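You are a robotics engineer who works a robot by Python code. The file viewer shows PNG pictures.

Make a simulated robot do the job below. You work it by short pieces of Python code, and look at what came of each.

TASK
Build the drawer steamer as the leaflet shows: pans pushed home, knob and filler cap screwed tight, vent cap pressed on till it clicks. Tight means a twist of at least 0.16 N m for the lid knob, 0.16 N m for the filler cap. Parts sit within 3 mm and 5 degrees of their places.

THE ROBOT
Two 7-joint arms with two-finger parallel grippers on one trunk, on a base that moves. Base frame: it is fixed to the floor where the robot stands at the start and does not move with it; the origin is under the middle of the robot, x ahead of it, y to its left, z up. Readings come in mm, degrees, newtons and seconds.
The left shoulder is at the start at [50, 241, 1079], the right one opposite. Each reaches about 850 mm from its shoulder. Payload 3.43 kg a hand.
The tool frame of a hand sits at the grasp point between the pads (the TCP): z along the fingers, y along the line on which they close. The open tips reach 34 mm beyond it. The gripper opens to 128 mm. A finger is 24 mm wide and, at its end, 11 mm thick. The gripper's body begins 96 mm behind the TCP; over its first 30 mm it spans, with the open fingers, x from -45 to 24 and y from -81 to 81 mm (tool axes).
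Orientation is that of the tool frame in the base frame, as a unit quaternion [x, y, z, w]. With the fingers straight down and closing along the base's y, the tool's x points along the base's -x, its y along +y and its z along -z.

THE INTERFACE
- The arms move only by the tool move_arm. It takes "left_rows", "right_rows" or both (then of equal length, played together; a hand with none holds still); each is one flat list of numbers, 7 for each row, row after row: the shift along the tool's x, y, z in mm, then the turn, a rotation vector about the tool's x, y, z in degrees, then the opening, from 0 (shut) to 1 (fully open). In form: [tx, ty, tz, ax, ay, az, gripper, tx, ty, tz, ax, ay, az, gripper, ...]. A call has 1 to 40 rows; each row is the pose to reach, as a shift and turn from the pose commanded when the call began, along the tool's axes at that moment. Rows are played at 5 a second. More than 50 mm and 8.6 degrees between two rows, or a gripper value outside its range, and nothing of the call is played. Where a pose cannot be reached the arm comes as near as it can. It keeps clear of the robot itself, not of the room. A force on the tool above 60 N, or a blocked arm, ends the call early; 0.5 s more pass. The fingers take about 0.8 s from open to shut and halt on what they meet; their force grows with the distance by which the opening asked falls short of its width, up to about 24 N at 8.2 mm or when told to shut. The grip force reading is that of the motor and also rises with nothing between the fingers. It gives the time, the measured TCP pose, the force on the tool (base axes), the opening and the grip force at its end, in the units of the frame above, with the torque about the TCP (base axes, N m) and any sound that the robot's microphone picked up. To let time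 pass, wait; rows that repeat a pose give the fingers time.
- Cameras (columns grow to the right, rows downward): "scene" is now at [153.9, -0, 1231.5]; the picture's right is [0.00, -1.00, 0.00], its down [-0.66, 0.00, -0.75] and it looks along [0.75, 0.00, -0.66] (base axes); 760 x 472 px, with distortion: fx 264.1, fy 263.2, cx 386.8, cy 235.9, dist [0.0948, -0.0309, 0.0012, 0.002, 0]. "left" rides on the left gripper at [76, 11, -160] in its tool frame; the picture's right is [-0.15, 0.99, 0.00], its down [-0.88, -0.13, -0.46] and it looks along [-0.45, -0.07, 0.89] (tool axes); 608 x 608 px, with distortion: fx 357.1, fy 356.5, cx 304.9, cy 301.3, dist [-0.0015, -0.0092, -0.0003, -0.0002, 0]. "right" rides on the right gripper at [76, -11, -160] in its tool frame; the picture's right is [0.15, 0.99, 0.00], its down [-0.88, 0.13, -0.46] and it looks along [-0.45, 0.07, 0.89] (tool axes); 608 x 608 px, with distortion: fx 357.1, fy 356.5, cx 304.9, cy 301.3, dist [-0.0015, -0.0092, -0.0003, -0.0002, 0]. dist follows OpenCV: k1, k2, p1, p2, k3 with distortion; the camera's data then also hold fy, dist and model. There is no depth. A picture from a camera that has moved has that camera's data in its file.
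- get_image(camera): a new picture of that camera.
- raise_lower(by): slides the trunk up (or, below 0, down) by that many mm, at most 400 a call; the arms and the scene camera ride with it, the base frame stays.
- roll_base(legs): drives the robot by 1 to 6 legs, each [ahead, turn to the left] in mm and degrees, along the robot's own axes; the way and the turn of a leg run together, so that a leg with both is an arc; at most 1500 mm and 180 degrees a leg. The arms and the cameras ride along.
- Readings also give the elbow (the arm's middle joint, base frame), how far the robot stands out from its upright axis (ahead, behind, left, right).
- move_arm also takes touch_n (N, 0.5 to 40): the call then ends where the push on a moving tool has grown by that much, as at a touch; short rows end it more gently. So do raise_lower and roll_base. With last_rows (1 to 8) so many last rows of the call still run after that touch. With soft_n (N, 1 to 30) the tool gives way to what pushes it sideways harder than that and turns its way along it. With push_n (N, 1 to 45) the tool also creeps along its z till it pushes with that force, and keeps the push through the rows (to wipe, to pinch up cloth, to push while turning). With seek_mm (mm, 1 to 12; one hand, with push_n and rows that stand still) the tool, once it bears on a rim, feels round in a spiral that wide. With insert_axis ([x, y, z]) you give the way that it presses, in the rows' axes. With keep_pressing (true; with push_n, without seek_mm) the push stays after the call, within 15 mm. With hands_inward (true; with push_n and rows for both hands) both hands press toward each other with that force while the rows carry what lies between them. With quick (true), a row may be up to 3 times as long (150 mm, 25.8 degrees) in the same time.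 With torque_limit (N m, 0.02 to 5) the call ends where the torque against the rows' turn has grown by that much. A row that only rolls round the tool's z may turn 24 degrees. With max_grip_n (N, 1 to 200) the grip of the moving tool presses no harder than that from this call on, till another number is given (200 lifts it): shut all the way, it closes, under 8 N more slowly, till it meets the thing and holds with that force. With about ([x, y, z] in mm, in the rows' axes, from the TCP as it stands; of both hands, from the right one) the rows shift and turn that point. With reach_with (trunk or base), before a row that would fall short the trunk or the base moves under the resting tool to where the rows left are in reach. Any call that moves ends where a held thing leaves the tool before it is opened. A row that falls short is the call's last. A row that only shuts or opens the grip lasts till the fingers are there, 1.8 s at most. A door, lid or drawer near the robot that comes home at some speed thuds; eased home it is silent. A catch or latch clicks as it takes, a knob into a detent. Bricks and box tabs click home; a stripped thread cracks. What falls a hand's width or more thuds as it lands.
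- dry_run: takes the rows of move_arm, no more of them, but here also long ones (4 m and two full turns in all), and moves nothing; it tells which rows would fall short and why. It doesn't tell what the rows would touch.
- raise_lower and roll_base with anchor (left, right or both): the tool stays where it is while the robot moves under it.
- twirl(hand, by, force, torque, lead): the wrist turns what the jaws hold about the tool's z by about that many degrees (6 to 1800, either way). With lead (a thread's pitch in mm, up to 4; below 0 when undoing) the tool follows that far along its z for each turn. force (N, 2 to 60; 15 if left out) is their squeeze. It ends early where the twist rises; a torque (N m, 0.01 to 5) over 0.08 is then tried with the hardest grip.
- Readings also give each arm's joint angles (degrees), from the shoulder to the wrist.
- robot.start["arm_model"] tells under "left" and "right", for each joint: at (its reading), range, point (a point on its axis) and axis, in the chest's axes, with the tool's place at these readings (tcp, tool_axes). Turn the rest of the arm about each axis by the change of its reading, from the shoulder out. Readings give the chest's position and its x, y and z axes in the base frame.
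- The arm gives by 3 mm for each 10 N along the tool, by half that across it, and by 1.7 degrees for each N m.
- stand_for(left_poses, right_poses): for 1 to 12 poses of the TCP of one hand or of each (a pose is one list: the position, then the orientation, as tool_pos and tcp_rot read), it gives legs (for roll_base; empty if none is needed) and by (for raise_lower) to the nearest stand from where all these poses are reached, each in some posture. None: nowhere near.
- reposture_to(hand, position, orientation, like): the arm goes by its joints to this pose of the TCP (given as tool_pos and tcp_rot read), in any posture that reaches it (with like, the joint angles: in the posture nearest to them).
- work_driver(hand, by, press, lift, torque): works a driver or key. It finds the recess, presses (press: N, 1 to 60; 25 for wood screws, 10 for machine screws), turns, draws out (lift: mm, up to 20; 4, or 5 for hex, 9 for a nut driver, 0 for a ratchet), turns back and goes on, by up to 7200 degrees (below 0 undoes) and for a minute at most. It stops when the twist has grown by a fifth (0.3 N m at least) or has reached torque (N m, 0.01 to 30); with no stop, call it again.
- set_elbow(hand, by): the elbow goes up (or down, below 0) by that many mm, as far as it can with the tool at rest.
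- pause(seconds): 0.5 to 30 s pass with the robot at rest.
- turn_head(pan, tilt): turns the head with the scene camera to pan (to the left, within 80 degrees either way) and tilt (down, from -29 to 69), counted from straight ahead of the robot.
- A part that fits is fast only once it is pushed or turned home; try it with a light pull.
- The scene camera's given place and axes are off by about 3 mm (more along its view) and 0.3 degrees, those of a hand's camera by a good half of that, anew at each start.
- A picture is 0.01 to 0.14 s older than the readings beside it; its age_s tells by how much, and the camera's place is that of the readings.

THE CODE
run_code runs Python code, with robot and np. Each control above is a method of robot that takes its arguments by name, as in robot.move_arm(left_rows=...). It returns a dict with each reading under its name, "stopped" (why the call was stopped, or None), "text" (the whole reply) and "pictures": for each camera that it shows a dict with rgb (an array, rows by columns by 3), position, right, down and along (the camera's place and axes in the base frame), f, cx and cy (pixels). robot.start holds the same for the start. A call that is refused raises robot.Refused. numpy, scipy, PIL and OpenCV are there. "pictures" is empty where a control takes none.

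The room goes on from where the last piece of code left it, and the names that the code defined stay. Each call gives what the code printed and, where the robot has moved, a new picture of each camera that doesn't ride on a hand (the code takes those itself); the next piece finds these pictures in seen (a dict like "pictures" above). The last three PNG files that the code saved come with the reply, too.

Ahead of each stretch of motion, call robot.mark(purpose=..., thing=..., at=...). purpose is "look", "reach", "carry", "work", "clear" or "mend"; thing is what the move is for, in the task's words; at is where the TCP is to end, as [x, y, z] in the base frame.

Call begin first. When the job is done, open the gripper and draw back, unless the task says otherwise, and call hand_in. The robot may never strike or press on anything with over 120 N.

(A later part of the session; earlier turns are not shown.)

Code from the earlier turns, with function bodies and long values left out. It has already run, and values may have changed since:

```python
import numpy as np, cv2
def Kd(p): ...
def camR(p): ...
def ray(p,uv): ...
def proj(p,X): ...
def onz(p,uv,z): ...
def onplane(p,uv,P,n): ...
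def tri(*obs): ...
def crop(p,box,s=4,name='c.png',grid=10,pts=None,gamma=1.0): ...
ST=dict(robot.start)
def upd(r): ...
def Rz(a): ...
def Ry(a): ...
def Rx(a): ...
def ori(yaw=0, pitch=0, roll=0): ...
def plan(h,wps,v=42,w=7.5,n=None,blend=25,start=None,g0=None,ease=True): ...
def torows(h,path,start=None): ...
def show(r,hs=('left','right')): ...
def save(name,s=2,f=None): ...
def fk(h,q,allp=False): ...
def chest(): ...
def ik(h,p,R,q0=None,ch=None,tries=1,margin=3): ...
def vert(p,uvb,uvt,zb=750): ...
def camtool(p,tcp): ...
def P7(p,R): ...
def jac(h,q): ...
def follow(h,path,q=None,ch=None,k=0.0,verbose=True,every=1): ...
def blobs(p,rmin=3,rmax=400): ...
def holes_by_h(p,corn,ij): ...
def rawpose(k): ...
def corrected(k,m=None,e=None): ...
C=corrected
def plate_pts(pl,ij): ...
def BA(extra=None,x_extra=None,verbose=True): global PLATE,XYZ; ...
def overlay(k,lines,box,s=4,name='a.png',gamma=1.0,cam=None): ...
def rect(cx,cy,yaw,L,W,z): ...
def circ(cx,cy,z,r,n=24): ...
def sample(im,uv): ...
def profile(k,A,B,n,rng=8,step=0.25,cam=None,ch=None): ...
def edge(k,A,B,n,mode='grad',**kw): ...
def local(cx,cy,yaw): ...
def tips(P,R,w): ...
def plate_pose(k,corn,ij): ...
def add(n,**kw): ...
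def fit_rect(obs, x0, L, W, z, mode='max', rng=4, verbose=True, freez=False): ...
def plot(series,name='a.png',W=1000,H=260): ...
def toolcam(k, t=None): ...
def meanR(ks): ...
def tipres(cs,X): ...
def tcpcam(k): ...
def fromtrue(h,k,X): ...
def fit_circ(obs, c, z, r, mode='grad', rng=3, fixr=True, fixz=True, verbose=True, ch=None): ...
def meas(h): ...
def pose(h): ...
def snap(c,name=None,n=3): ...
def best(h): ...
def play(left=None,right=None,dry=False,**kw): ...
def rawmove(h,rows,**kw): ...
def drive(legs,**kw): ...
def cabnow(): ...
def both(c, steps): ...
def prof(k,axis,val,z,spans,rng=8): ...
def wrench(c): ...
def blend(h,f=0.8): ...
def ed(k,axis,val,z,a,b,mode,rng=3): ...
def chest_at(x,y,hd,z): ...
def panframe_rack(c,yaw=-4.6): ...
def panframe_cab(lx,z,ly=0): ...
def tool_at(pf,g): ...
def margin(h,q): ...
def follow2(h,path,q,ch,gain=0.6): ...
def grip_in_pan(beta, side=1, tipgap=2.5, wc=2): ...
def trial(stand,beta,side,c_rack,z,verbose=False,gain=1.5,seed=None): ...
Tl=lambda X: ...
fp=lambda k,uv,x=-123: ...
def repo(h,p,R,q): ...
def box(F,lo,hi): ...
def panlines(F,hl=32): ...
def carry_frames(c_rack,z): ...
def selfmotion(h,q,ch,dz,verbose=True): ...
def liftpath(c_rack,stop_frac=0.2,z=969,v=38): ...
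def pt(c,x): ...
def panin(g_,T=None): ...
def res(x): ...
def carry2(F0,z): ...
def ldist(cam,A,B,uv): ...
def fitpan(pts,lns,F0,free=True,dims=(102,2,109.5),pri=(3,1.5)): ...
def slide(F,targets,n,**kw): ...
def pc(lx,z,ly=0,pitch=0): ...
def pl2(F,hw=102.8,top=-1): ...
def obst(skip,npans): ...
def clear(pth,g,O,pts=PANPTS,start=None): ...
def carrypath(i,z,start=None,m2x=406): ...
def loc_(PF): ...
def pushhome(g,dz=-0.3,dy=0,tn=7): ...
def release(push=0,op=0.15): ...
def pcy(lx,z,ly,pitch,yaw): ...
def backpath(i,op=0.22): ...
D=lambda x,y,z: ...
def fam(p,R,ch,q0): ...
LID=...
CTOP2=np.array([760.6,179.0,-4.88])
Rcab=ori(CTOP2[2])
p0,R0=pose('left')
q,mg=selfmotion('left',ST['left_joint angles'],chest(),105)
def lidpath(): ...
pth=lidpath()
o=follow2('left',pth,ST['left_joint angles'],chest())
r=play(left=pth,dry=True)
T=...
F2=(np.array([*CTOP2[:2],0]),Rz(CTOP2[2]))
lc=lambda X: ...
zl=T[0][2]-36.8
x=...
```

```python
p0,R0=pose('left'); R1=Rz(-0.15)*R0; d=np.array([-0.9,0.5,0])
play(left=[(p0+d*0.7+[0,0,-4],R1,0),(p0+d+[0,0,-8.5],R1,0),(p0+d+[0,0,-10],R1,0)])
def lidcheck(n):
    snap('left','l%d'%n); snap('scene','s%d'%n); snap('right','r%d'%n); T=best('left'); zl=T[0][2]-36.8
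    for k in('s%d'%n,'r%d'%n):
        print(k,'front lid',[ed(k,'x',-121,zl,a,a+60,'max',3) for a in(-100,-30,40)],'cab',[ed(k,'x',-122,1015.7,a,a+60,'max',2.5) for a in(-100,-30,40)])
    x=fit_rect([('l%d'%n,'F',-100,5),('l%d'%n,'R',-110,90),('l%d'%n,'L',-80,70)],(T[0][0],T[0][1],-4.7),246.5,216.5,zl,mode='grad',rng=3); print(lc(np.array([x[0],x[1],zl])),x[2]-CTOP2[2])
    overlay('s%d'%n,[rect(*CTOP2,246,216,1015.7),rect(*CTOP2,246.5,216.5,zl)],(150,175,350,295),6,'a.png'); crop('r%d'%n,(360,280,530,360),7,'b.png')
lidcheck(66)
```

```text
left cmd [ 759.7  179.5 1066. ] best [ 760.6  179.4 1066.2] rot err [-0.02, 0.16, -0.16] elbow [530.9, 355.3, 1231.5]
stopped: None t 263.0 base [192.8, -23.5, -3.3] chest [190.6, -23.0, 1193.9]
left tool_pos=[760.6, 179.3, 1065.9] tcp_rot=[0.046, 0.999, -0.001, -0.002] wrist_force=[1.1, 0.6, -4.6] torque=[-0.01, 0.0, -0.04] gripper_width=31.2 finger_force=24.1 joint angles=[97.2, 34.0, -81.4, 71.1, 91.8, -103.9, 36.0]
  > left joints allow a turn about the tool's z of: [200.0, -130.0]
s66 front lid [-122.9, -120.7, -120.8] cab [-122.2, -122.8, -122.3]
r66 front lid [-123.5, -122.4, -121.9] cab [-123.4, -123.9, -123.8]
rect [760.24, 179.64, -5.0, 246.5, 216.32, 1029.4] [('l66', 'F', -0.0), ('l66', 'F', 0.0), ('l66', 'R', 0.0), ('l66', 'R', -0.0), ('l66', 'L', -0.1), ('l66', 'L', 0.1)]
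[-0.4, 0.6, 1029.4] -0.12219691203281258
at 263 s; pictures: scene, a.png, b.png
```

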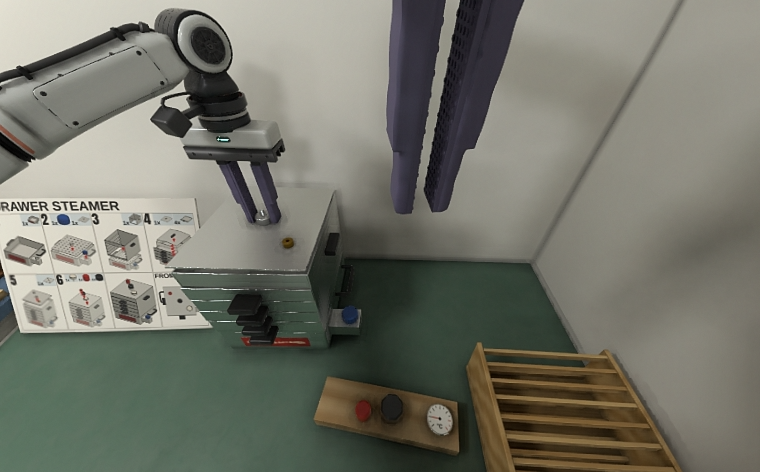

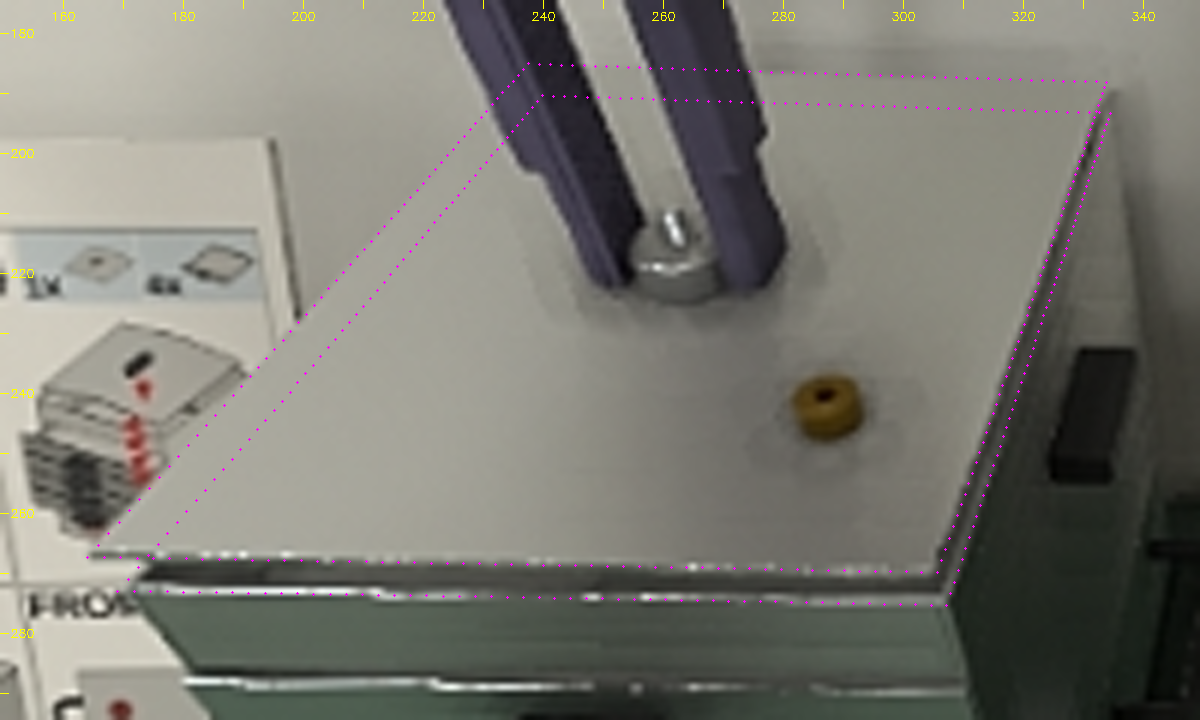

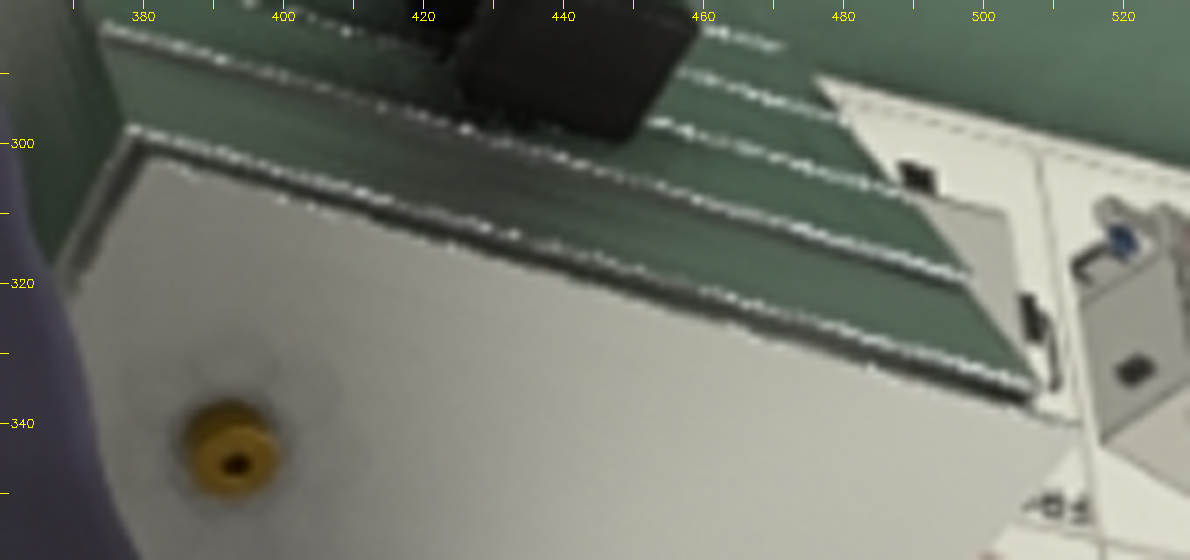

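```python
p0,R0=pose('left'); d=np.array([-0.3,-0.2,0])
play(left=[(p0+d+[0,0,-z],R0,0) for z in(2,4,6,8,10,12,14,16)],touch_n=7)
lidcheck(67)
```

```text
left cmd [ 759.4  179.3 1057.6] best [ 759.5  178.9 1057.6] rot err [-0.13, -0.19, 0.13] elbow [528.4, 359.0, 1225.9]
stopped: stopped in row 8 (left hand): the force on the tool changed by as much as was asked; the commanded pose now lies on the row's line, as far along as the tool got t 265.0 base [192.8, -23.5, -3.4] chest [190.7, -23.1, 1193.9]
left tool_pos=[758.7, 179.1, 1058.2] tcp_rot=[0.043, 0.999, -0.002, 0.001] wrist_force=[2.6, 0.1, -2.8] torque=[0.02, -0.07, 0.03] gripper_width=31.2 finger_force=23.8 joint angles=[96.2, 34.7, -81.3, 72.6, 91.2, -102.9, 36.9]
  > left joints allow a turn about the tool's z of: [200.0, -130.0]
  > stopped in row 8 (left hand): the force on the tool changed by as much as was asked; the commanded pose now lies on the row's line, as far along as the tool got
s67 front lid [-120.6, -119.9, -119.6] cab [-122.9, -123.0, -122.5]
r67 front lid [-122.1, -121.8, -121.9] cab [-119.8, -119.8, -119.8]
rect [759.15, 178.87, -4.55, 246.5, 216.13, 1020.75] [('l67', 'F', -0.1), ('l67', 'F', 0.1), ('l67', 'R', -0.2), ('l67', 'R', 0.3), ('l67', 'L', 0.3), ('l67', 'L', -0.3)]
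[-1.4, -0.3, 1020.7] 0.3255087259986258
at 266 s; pictures: scene, a.png, b.png
```

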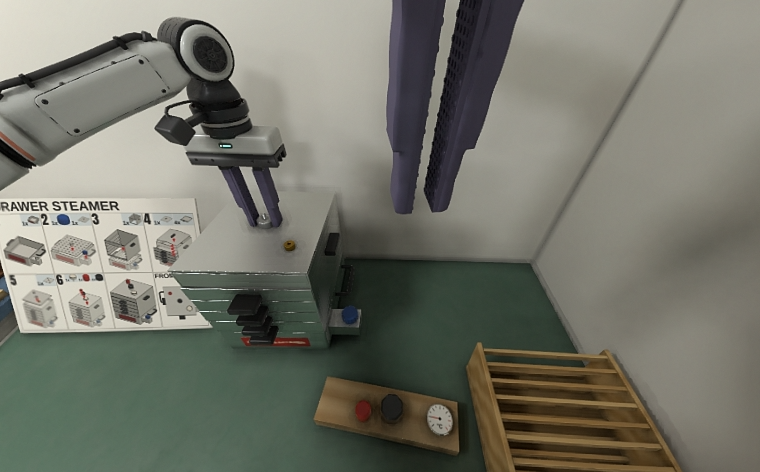

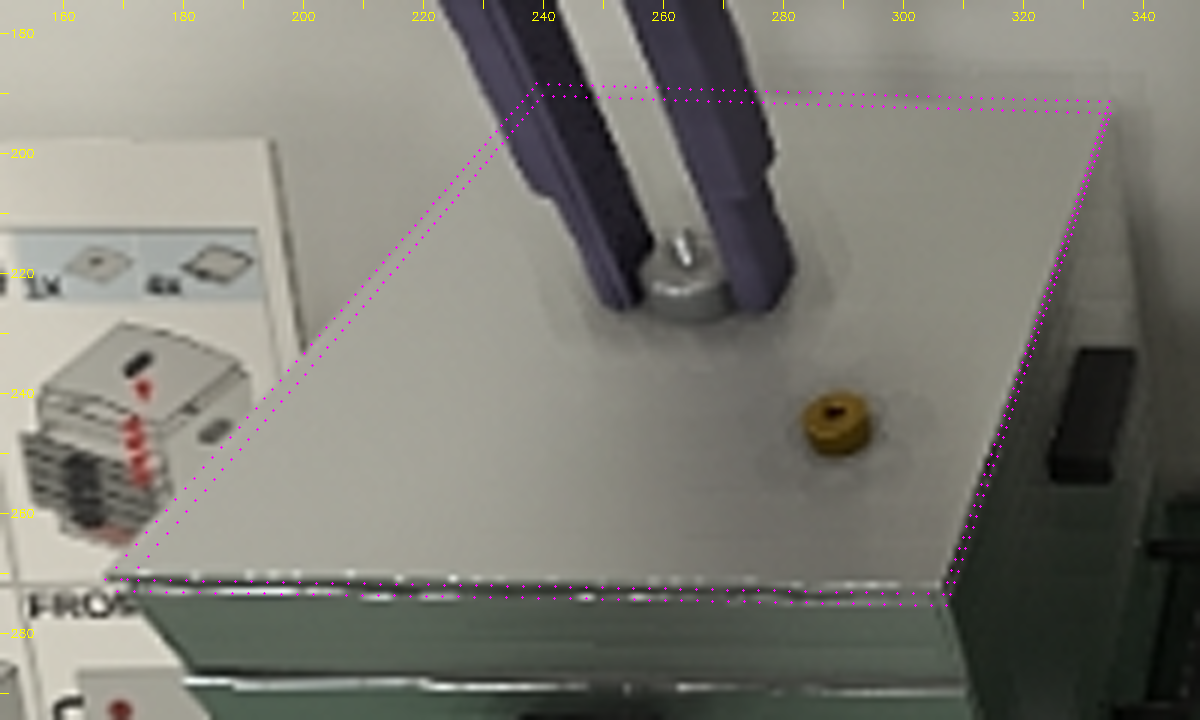

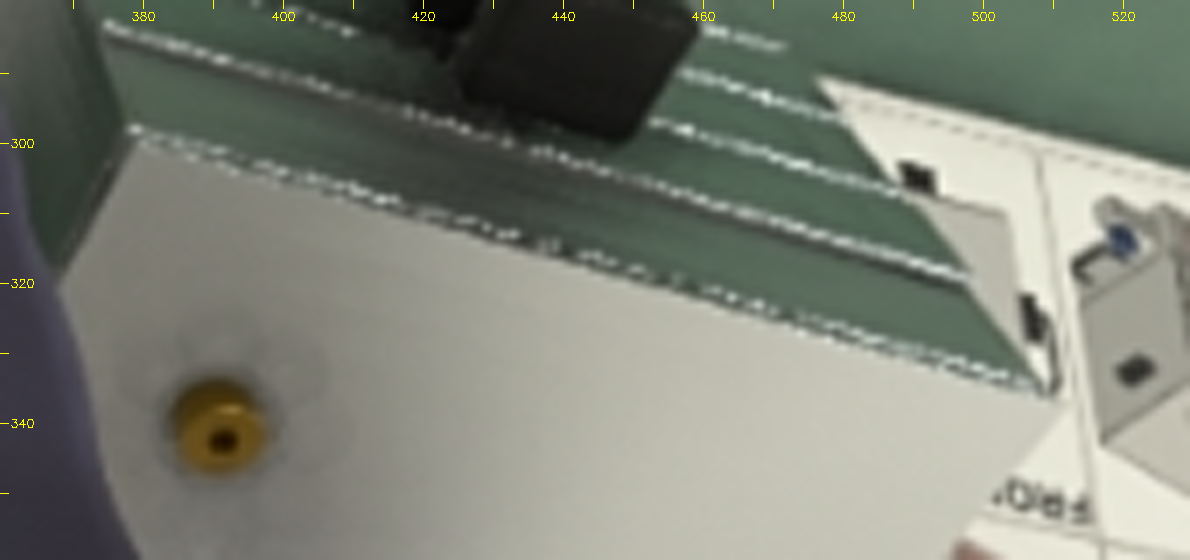

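```python
p0,R0=pose('left'); d=np.array([0.7,0,0]); robot.mark(purpose='work',thing='lid',at=(p0-[0,0,4]).tolist())
play(left=[(p0+d+[0,0,-z],R0,0) for z in(2,3.5,4.5)])
lidcheck(68)
```

```text
left cmd [ 760.1  179.3 1053.1] best [ 760.4  177.8 1055.6] rot err [-0.11, -0.51, 0.17] elbow [525.7, 358.5, 1226.0]
stopped: None t 266.6 base [192.8, -23.5, -3.3] chest [190.6, -23.1, 1194.0]
left tool_pos=[760.1, 177.0, 1056.4] tcp_rot=[0.042, 0.999, -0.002, 0.004] wrist_force=[5.1, -0.3, 0.8] torque=[-0.04, -0.12, 0.02] gripper_width=31.2 finger_force=24.1 joint angles=[95.9, 34.8, -81.2, 73.1, 91.0, -102.6, 37.2]
  > left joints allow a turn about the tool's z of: [200.0, -130.0]
s68 front lid [-122.7, -121.3, -122.1] cab [-120.1, -119.8, -119.8]
r68 front lid [-123.6, -122.9, -122.9] cab [-122.0, -121.3, -121.3]
rect [760.94, 178.28, -4.79, 246.5, 215.94, 1018.85] [('l68', 'F', 0.0), ('l68', 'F', -0.0), ('l68', 'R', 0.1), ('l68', 'R', -0.1), ('l68', 'L', -0.1), ('l68', 'L', 0.1)]
[0.4, -0.7, 1018.8] 0.09279397166714887
at 267 s; pictures: scene, a.png, b.png
```

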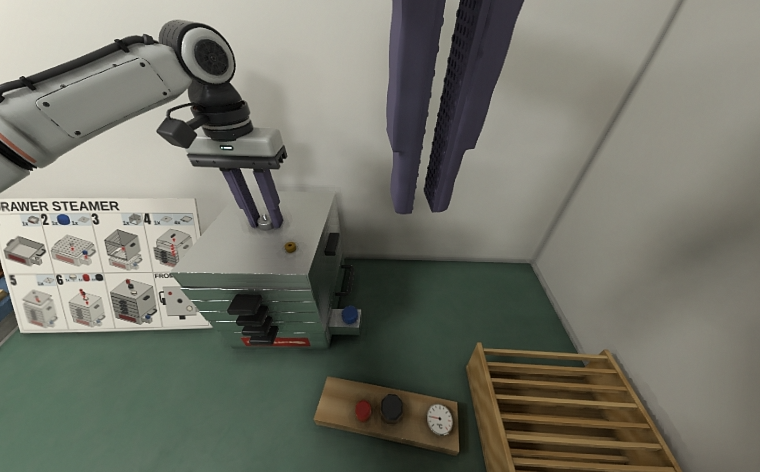

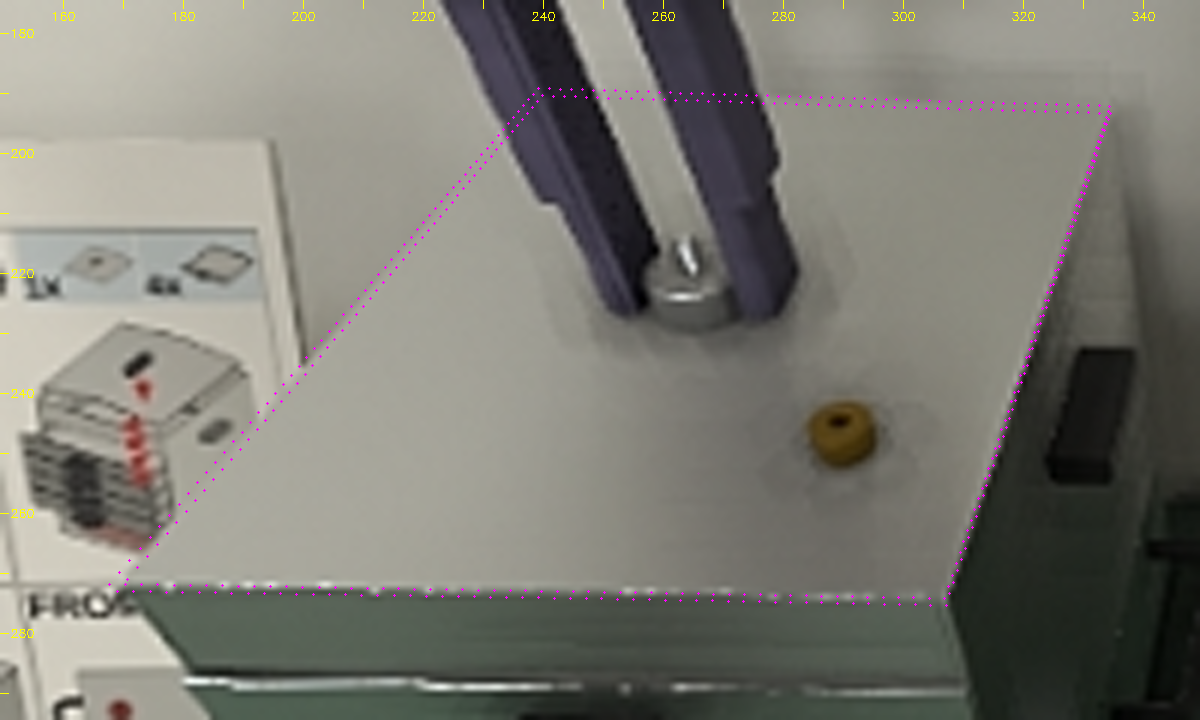

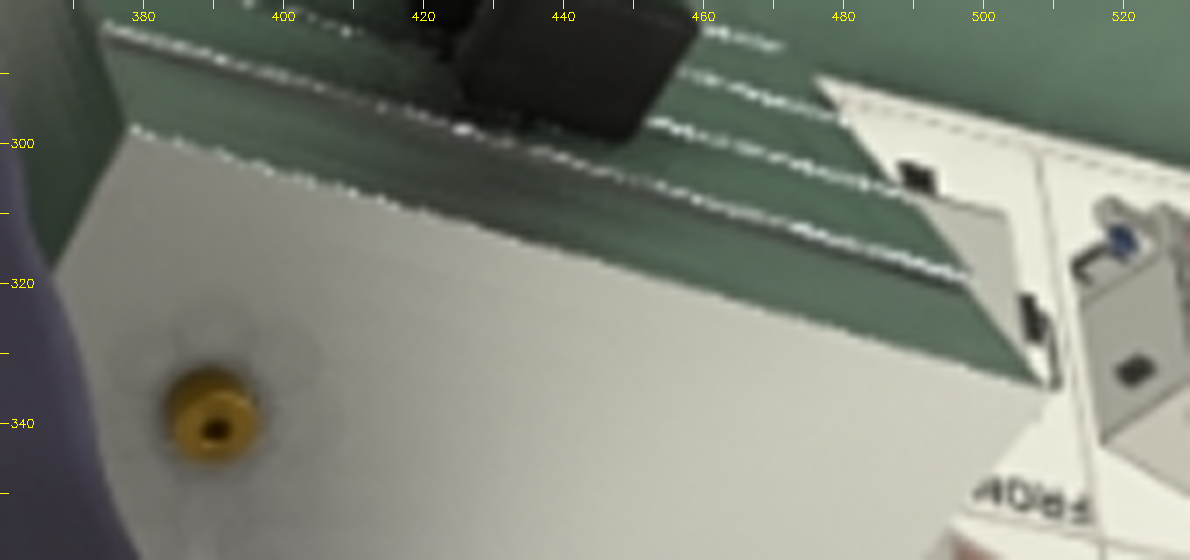

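```python
S_=C('s61'); R_=C('r61')
GA=tri((S_,(439.7,418.3)),(R_,(258.7,124.3))); KN=tri((S_,(392,406.3)),(R_,(305.7,149.5))); VC=tri((S_,(363.2,408.8)),(R_,(335.8,156.8))); print(GA,KN,VC)
print(onz(R_,(258.7,124.3),804),onz(R_,(305.7,149.5),812),onz(R_,(335.8,156.8),809))
robot.mark(purpose='clear',thing='lid',at=[745,178,1105])
p0,R0=pose('left'); play(left=[(p0+[0.5,-0.5,1],R0,0.42)])
blend('left',0.6); p0,R0=pose('left')
pth1=plan('left',[(p0+[0,0,30],R0,0.42),(p0+[-12,0,55],R0,0.42)],v=30)
Rg=ori(-12.5)
pth2=plan('left',[([560,170,1090],Rcab,0.45),([515,80,915],Rg,0.45),([478,-132,885],Rg,0.47)],v=42,start=pth1[-1][:2],g0=0.42)
r=play(left=pth1+pth2,dry=True)
o=follow2('left',pth1+pth2,ST['left_joint angles'],chest())
for p,x_ in list(zip(pth1+pth2,o))[::2]: print(p[0],x_[0].round(0),x_[1].round(0),round(x_[2],1))
snap('left','l69'); save('l69',2,'a.png')
```

```text
(array([ 480.2, -130.3,  806.3]), [1.5, 1.5]) (array([497.5, -49.6, 816.9]), [1.3, 1.3]) (array([496.7,   0.4, 816.8]), [1.6, 1.6])
[ 481.6 -129.3  804. ] [499.1 -48.3 812. ] [498.8   2.9 809. ]
left cmd [ 760.6  178.8 1054.1] best [ 759.3  176.3 1054.1] rot err [-0.06, -0.01, 0.05] elbow [528.3, 354.8, 1221.3]
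stopped: None t 268.7 base [192.8, -23.5, -3.3] chest [190.3, -23.2, 1194.0]
left tool_pos=[760.1, 177.0, 1054.4] tcp_rot=[0.044, 0.999, -0.001, 0.0] wrist_force=[0.1, 0.0, 0.3] torque=[-0.02, 0.0, 0.0] gripper_width=54.1 finger_force=0.0 joint angles=[95.7, 34.3, -81.3, 72.3, 91.0, -102.7, 36.9]
  > left joints allow a turn about the tool's z of: [200.0, -130.0]
20 rows: every row is in reach
[ 759.8  177.3 1061.3] [  97.   34.  -83.   72.   92. -103.   37.] [ 528.  357. 1231.] 0.0
[ 750.9  177.3 1102.6] [ 104.   34.  -85.   71.   97. -105.   37.] [ 523.  357. 1258.] 0.0
[ 734.1  176.8 1107.7] [ 106.   36.  -89.   76.  101. -104.   40.] [ 514.  368. 1268.] 0.0
[ 654.3  173.7 1099.6] [ 110.   46.  -91.   99.  106. -101.   53.] [ 482.  412. 1272.] 0.0
[ 572.8  169.4 1089.1] [114.  53. -92. 118. 111. -98.  65.] [ 452.  440. 1276.] 0.0
[ 543.7  137.4 1026.6] [110.  50. -98. 127. 105. -89.  71.] [ 468.  429. 1265.] 0.0
[525.  100.  953.8] [ 102.   42. -104.  130.   93.  -80.   79.] [ 503.  396. 1240.] 0.0
[508.3  41.7 909.6] [  96.   29. -106.  126.   86.  -76.   88.] [ 541.  332. 1218.] 0.0
[494.  -40.2 898. ] [  93.   12. -104.  117.   87.  -77.   95.] [ 563.  244. 1205.] 0.0
[ 480.3 -118.5  886.9] [  90.   -3. -103.  104.   87.  -77.   97.] [ 561.  163. 1191.] 0.0
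at 269 s; pictures: scene, a.png
```

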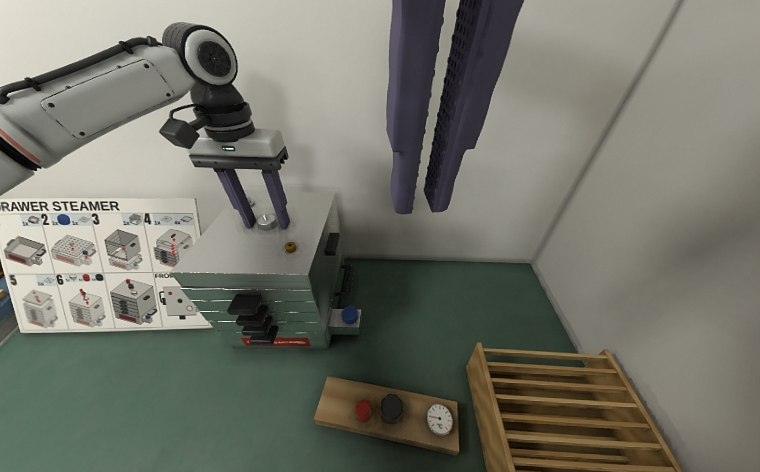

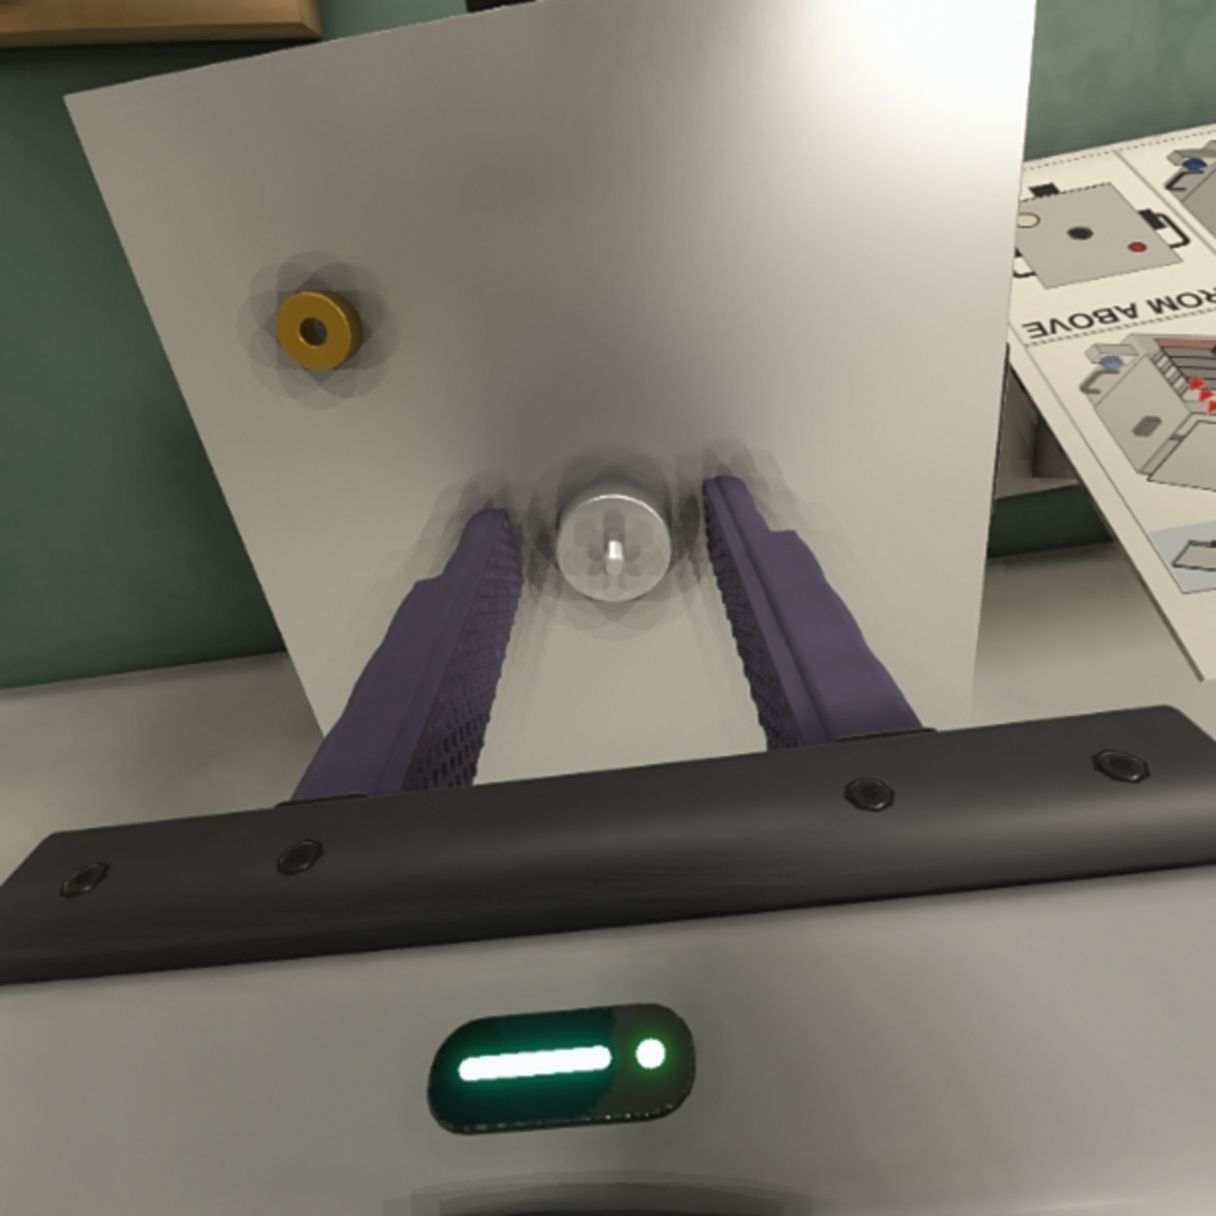

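```python
pth=plan('left',[(p0+[0,0,50],R0,0.42),([560,170,1090],Rcab,0.45),([515,80,915],Rg,0.45),([479,-130,880],Rg,0.47)],v=42,blend=15)
print([p[0].round().tolist() for p in pth[:4]])
r=play(left=pth,dry=True)
if 'every row is in reach' in r['text']:
    robot.mark(purpose='reach',thing='gauge',at=[481,-130,827]); play(left=pth)
snap('left','l70'); snap('scene','s70'); save('l70',2,'a.png'); crop('s70',(150,175,350,295),6,'b.png')
```

```text
[[760.0, 177.0, 1064.0], [759.0, 177.0, 1094.0], [728.0, 176.0, 1102.0], [686.0, 175.0, 1099.0]]
18 rows: every row is in reach
left cmd [ 479. -130.  880.] best [ 480.8 -130.7  879.3] rot err [-0.04, -0.21, -0.22] elbow [556.9, 159.0, 1149.4]
stopped: None t 273.1 base [192.8, -23.5, -3.3] chest [190.1, -22.8, 1195.2]
left tool_pos=[480.6, -130.3, 878.7] tcp_rot=[0.111, 0.994, -0.001, 0.002] wrist_force=[1.2, -0.4, 0.1] torque=[-0.01, 0.01, 0.02] gripper_width=60.5 finger_force=0.0 joint angles=[81.4, -3.4, -97.9, 100.7, 80.0, -84.4, 95.9]
  > left joints allow a turn about the tool's z of: [260.0, -90.0]
at 273 s; pictures: scene, a.png, b.png
```

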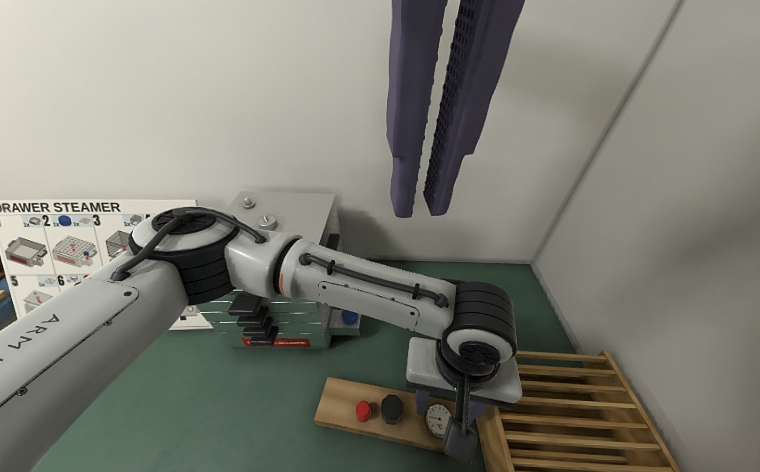

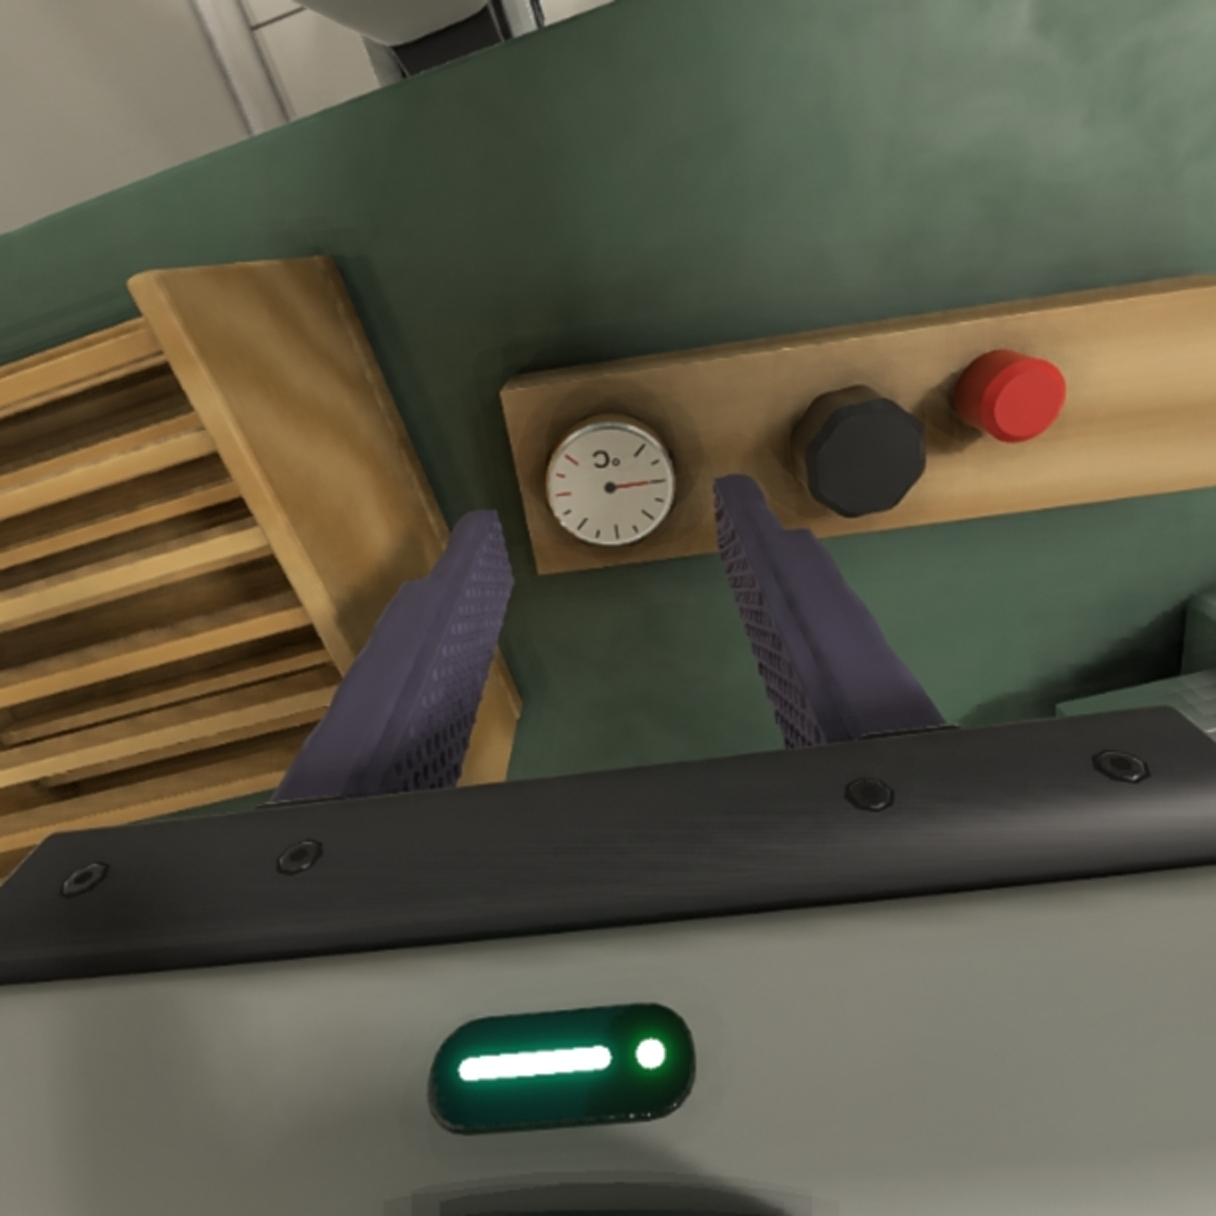

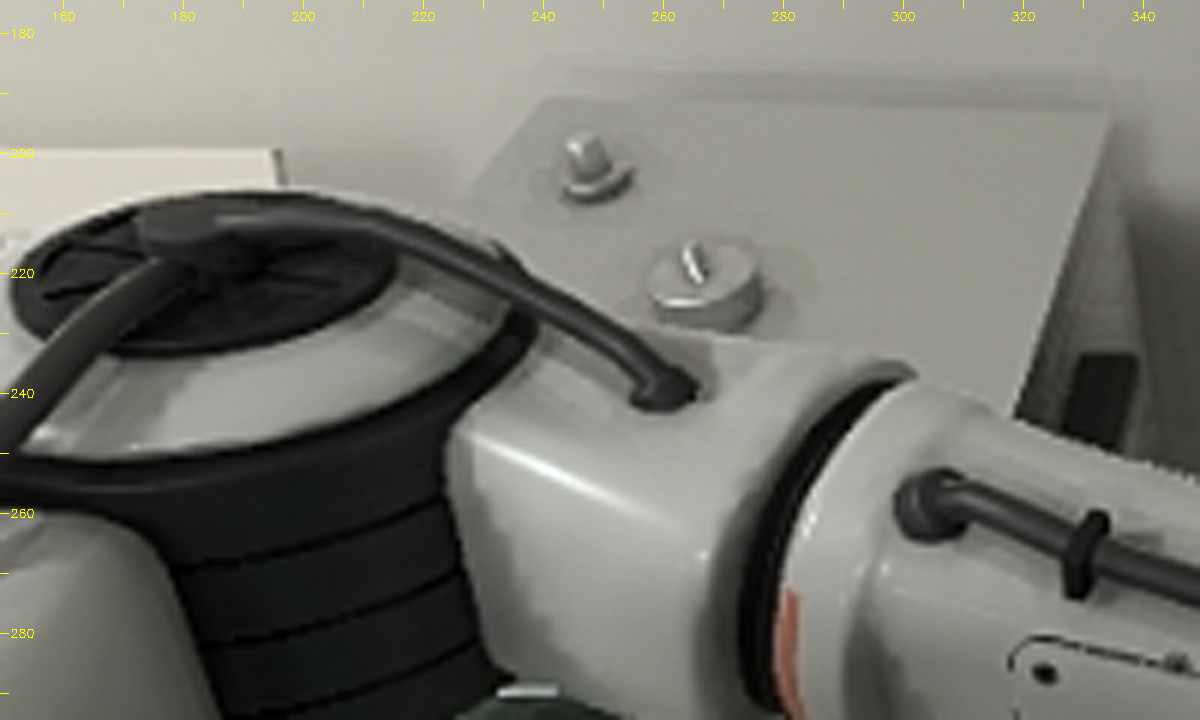

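```python
crop('l70',(260,160,550,290),5,'a.png'); crop('l46',(380,80,500,220),8,'b.png'); crop('l57',(330,60,420,230),7,'c.png')
```

```text
at 273 s; pictures: a.png, b.png, c.png
```

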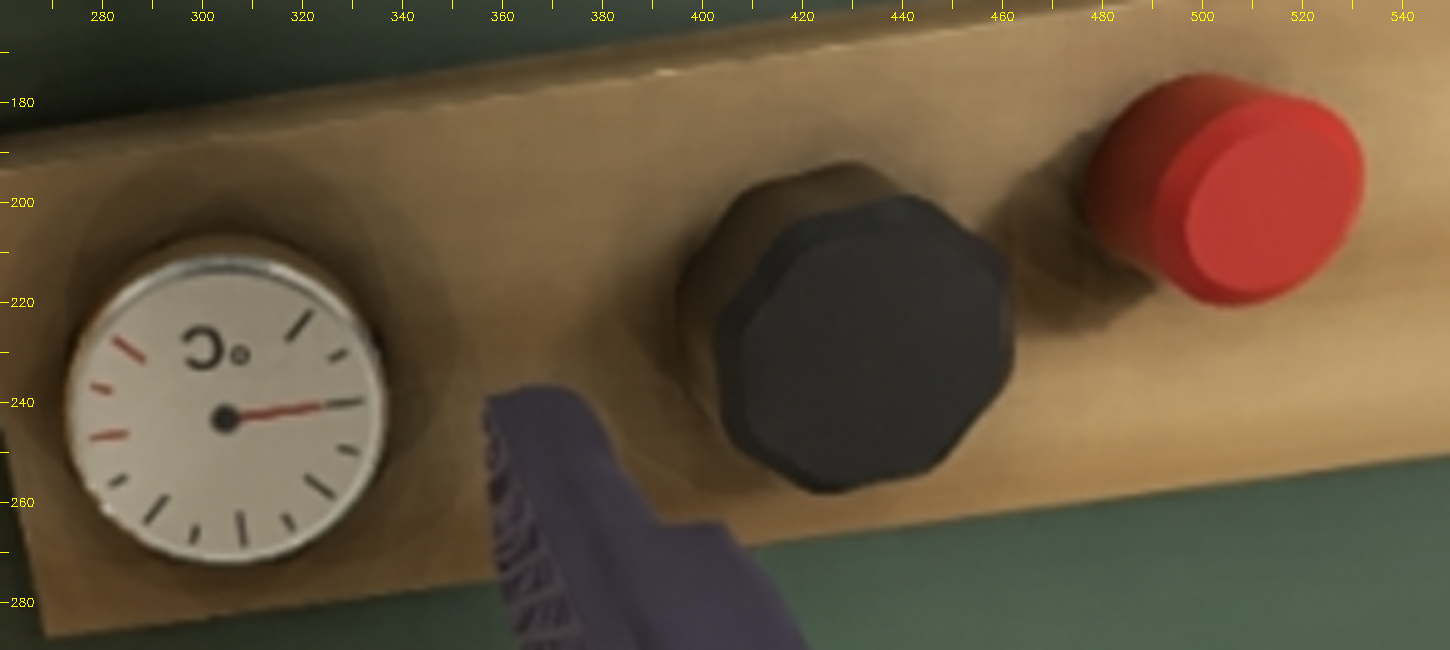

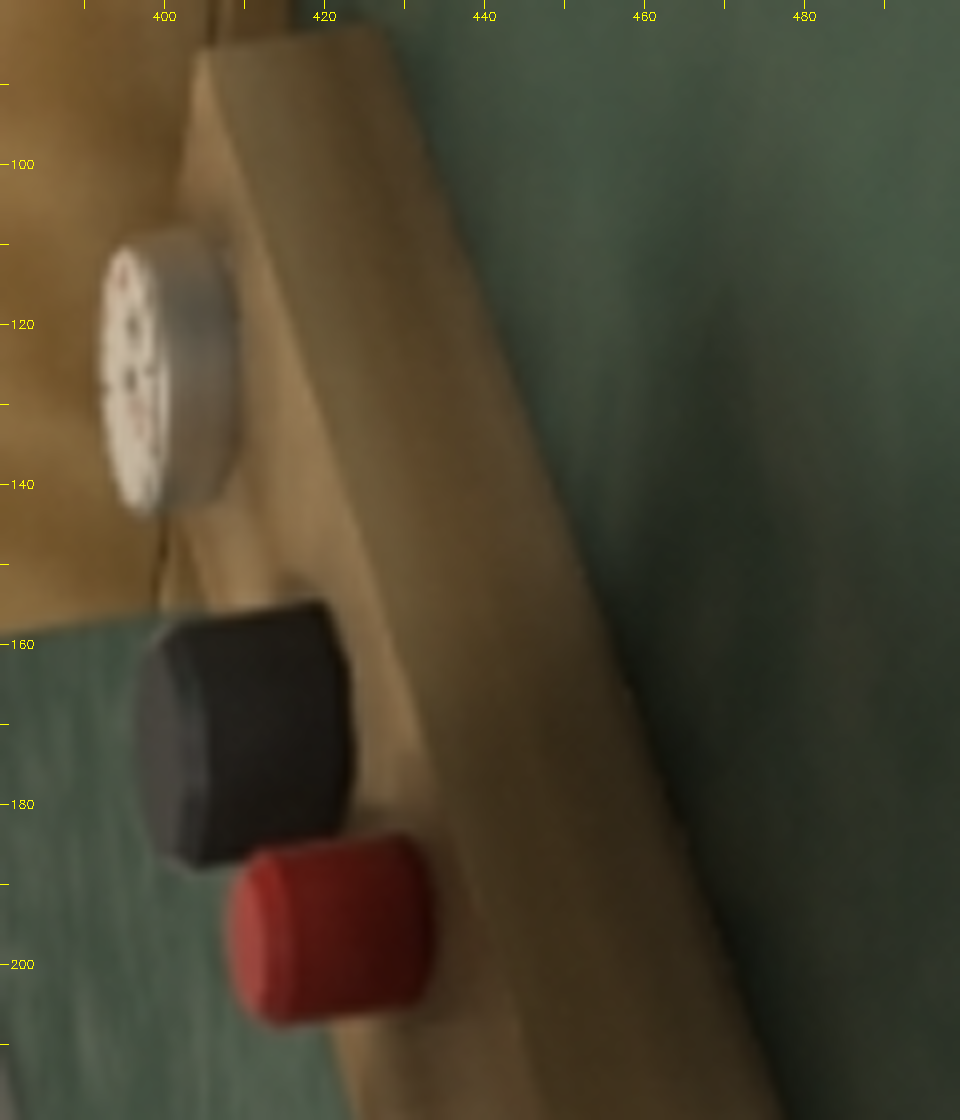

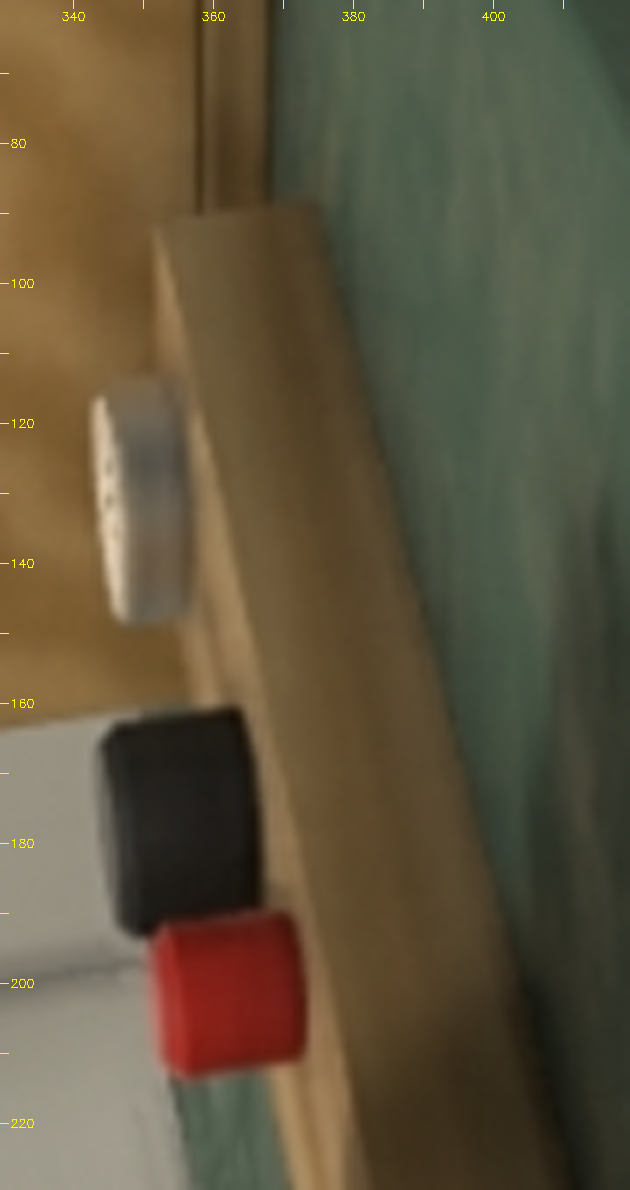

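```python
A,B,D_=C('l70'),C('l46'),C('l57')
print('gauge',tri((A,(304.6,243.3)),(B,(396,127)),(D_,(345,131))))
print('knob',tri((A,(433,230.3)),(B,(399.3,173)),(D_,(345.3,179))))
print('cap',tri((A,(513.7,202)),(B,(410.5,196.5)),(D_,(352.3,203))))
print('block corner',tri((A,(250.5,195.5)),(B,(404.5,85.8)),(D_,(351.8,91.5))))
zg=804.3; a,b=onz(A,(332,239.8),zg),onz(A,(277.5,247),zg); print('dial yaw',np.degrees(np.arctan2(*(a-b)[[1,0]]))-90)
c=onz(A,(304.6,243.3),zg); GC=fit_circ([('l70',-90,90)],c,zg-0.7,21,mode='dn',rng=2,fixr=False)
cyl=lambda c,r,z0,z1:[circ(c[0],c[1],z0,r),circ(c[0],c[1],z1,r)]
kn=onz(A,(433,230.3),812); vc=onz(A,(513.7,202),809); print(kn,vc)
LL=cyl(GC,21,792,804)+cyl(kn,18,790,809.5)+cyl(vc,12,790,807)
overlay('l70',LL,(260,160,550,290),5,'a.png'); overlay('l57',LL,(330,100,400,230),8,'b.png')
```

```text
gauge (array([ 480.5, -130.4,  806.1]), [0.4, 1.3, 0.9])
knob (array([498.9, -49.5, 817.5]), [0.9, 1.0, 0.8])
cap (array([499. ,   0.8, 815.7]), [0.1, 0.7, 0.7])
block corner (array([ 440.1, -154.1,  792.3]), [0.2, 0.5, 0.4])
dial yaw -13.27929269362589
circ [480.24, -130.52, 803.6, 21.98] res 0.07 0.52
[500.2 -48.7 812. ] [501.6   4.  809. ]
at 273 s; pictures: a.png, b.png
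```

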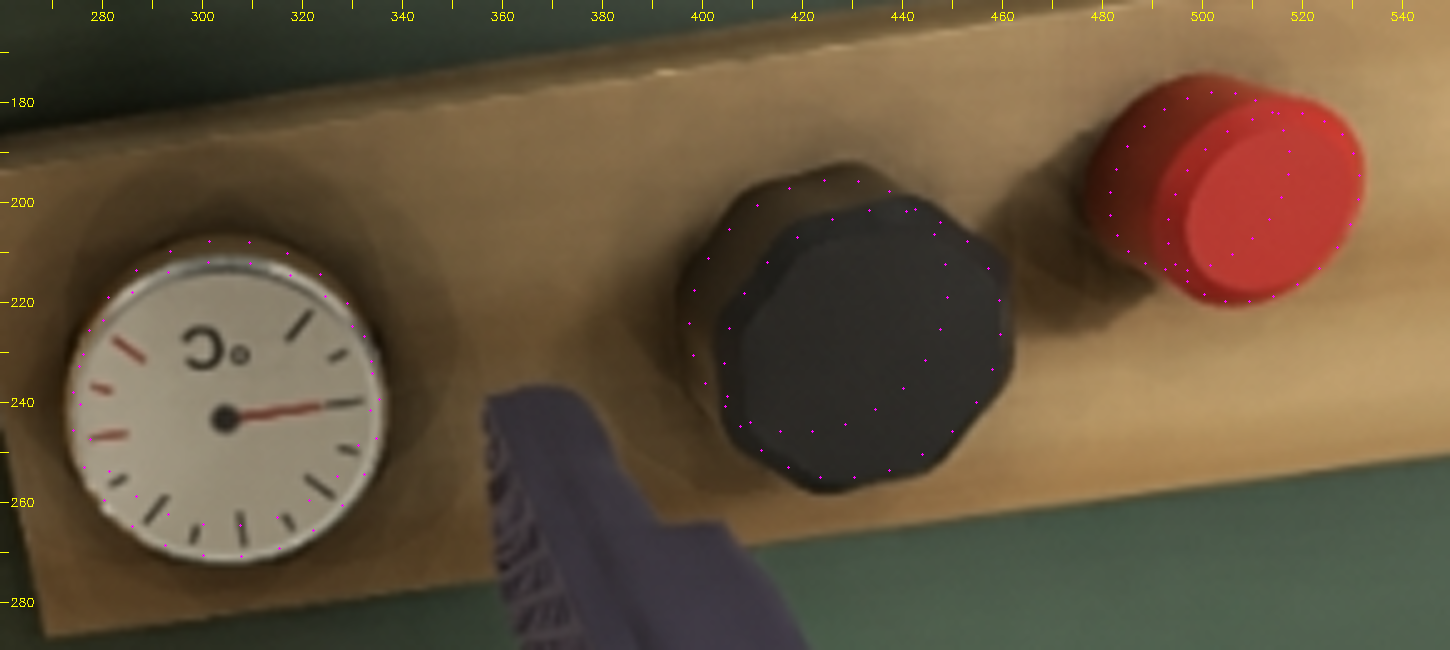

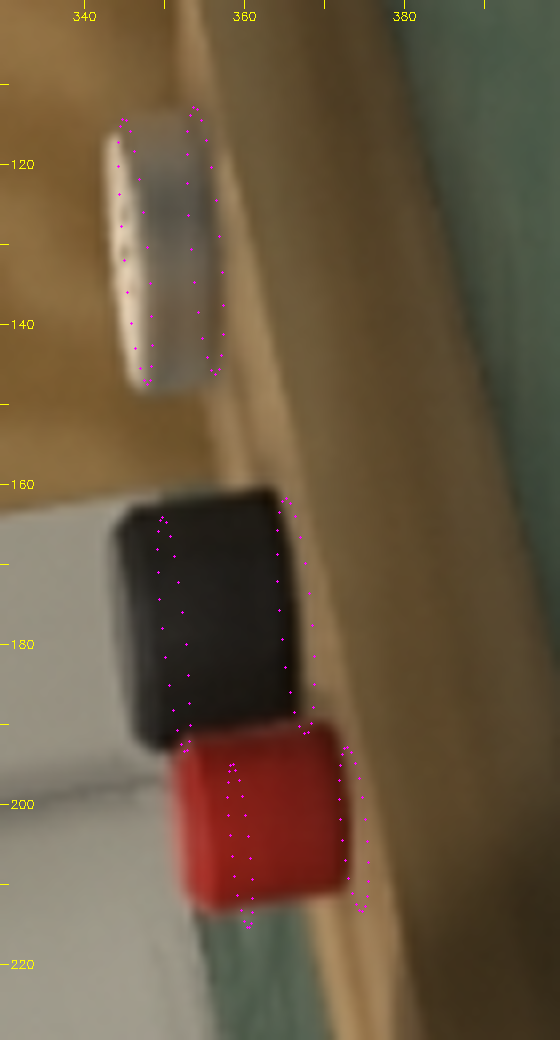

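```python
GC=fit_circ([('l70',-90,90)],c,805.4,21.8,mode='dn',rng=2,fixr=False)
Rg=ori(-13.3); gg_=np.array([GC[0],GC[1],829.2]); blend('left',0.8)
pth=plan('left',[(gg_+[0,0,22],Rg,0.44),(gg_,Rg,0.43)],v=18); r=play(left=pth,dry=True)
if 'every row is in reach' in r['text']: play(left=pth)
snap('left','l71'); T=best('left'); G2=fit_circ([('l71',-50,50),('l71',130,230)],GC,805.4,21.8,mode='dn',rng=1.5,fixr=False); print(T[1].inv().apply(np.array([*G2[:2],805.4])-T[0]))
overlay('l71',cyl(G2,21.8,792,805.4),(230,190,380,330),7,'a.png')
```

```text
circ [479.71, -130.31, 805.4, 21.78] res 0.06 0.47
5 rows: every row is in reach
left cmd [ 479.7 -130.3  829.2] best [ 478.  -128.   828.1] rot err [0.08, -0.07, 0.3] elbow [549.2, 157.9, 1123.1]
stopped: None t 274.4 base [192.8, -23.5, -3.3] chest [190.0, -22.9, 1194.9]
left tool_pos=[478.2, -127.3, 828.7] tcp_rot=[0.113, 0.994, 0.0, 0.0] wrist_force=[-0.4, 0.1, 0.1] torque=[0.0, 0.02, -0.01] gripper_width=55.2 finger_force=0.1 joint angles=[77.2, -3.7, -103.4, 98.2, 75.3, -79.7, 95.0]
  > left joints allow a turn about the tool's z of: [260.0, -80.0]
circ [478.45, -130.5, 805.4, 21.62] res 0.07 0.39
[-1.  -2.4 22.7]
at 274 s; pictures: scene, a.png
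```

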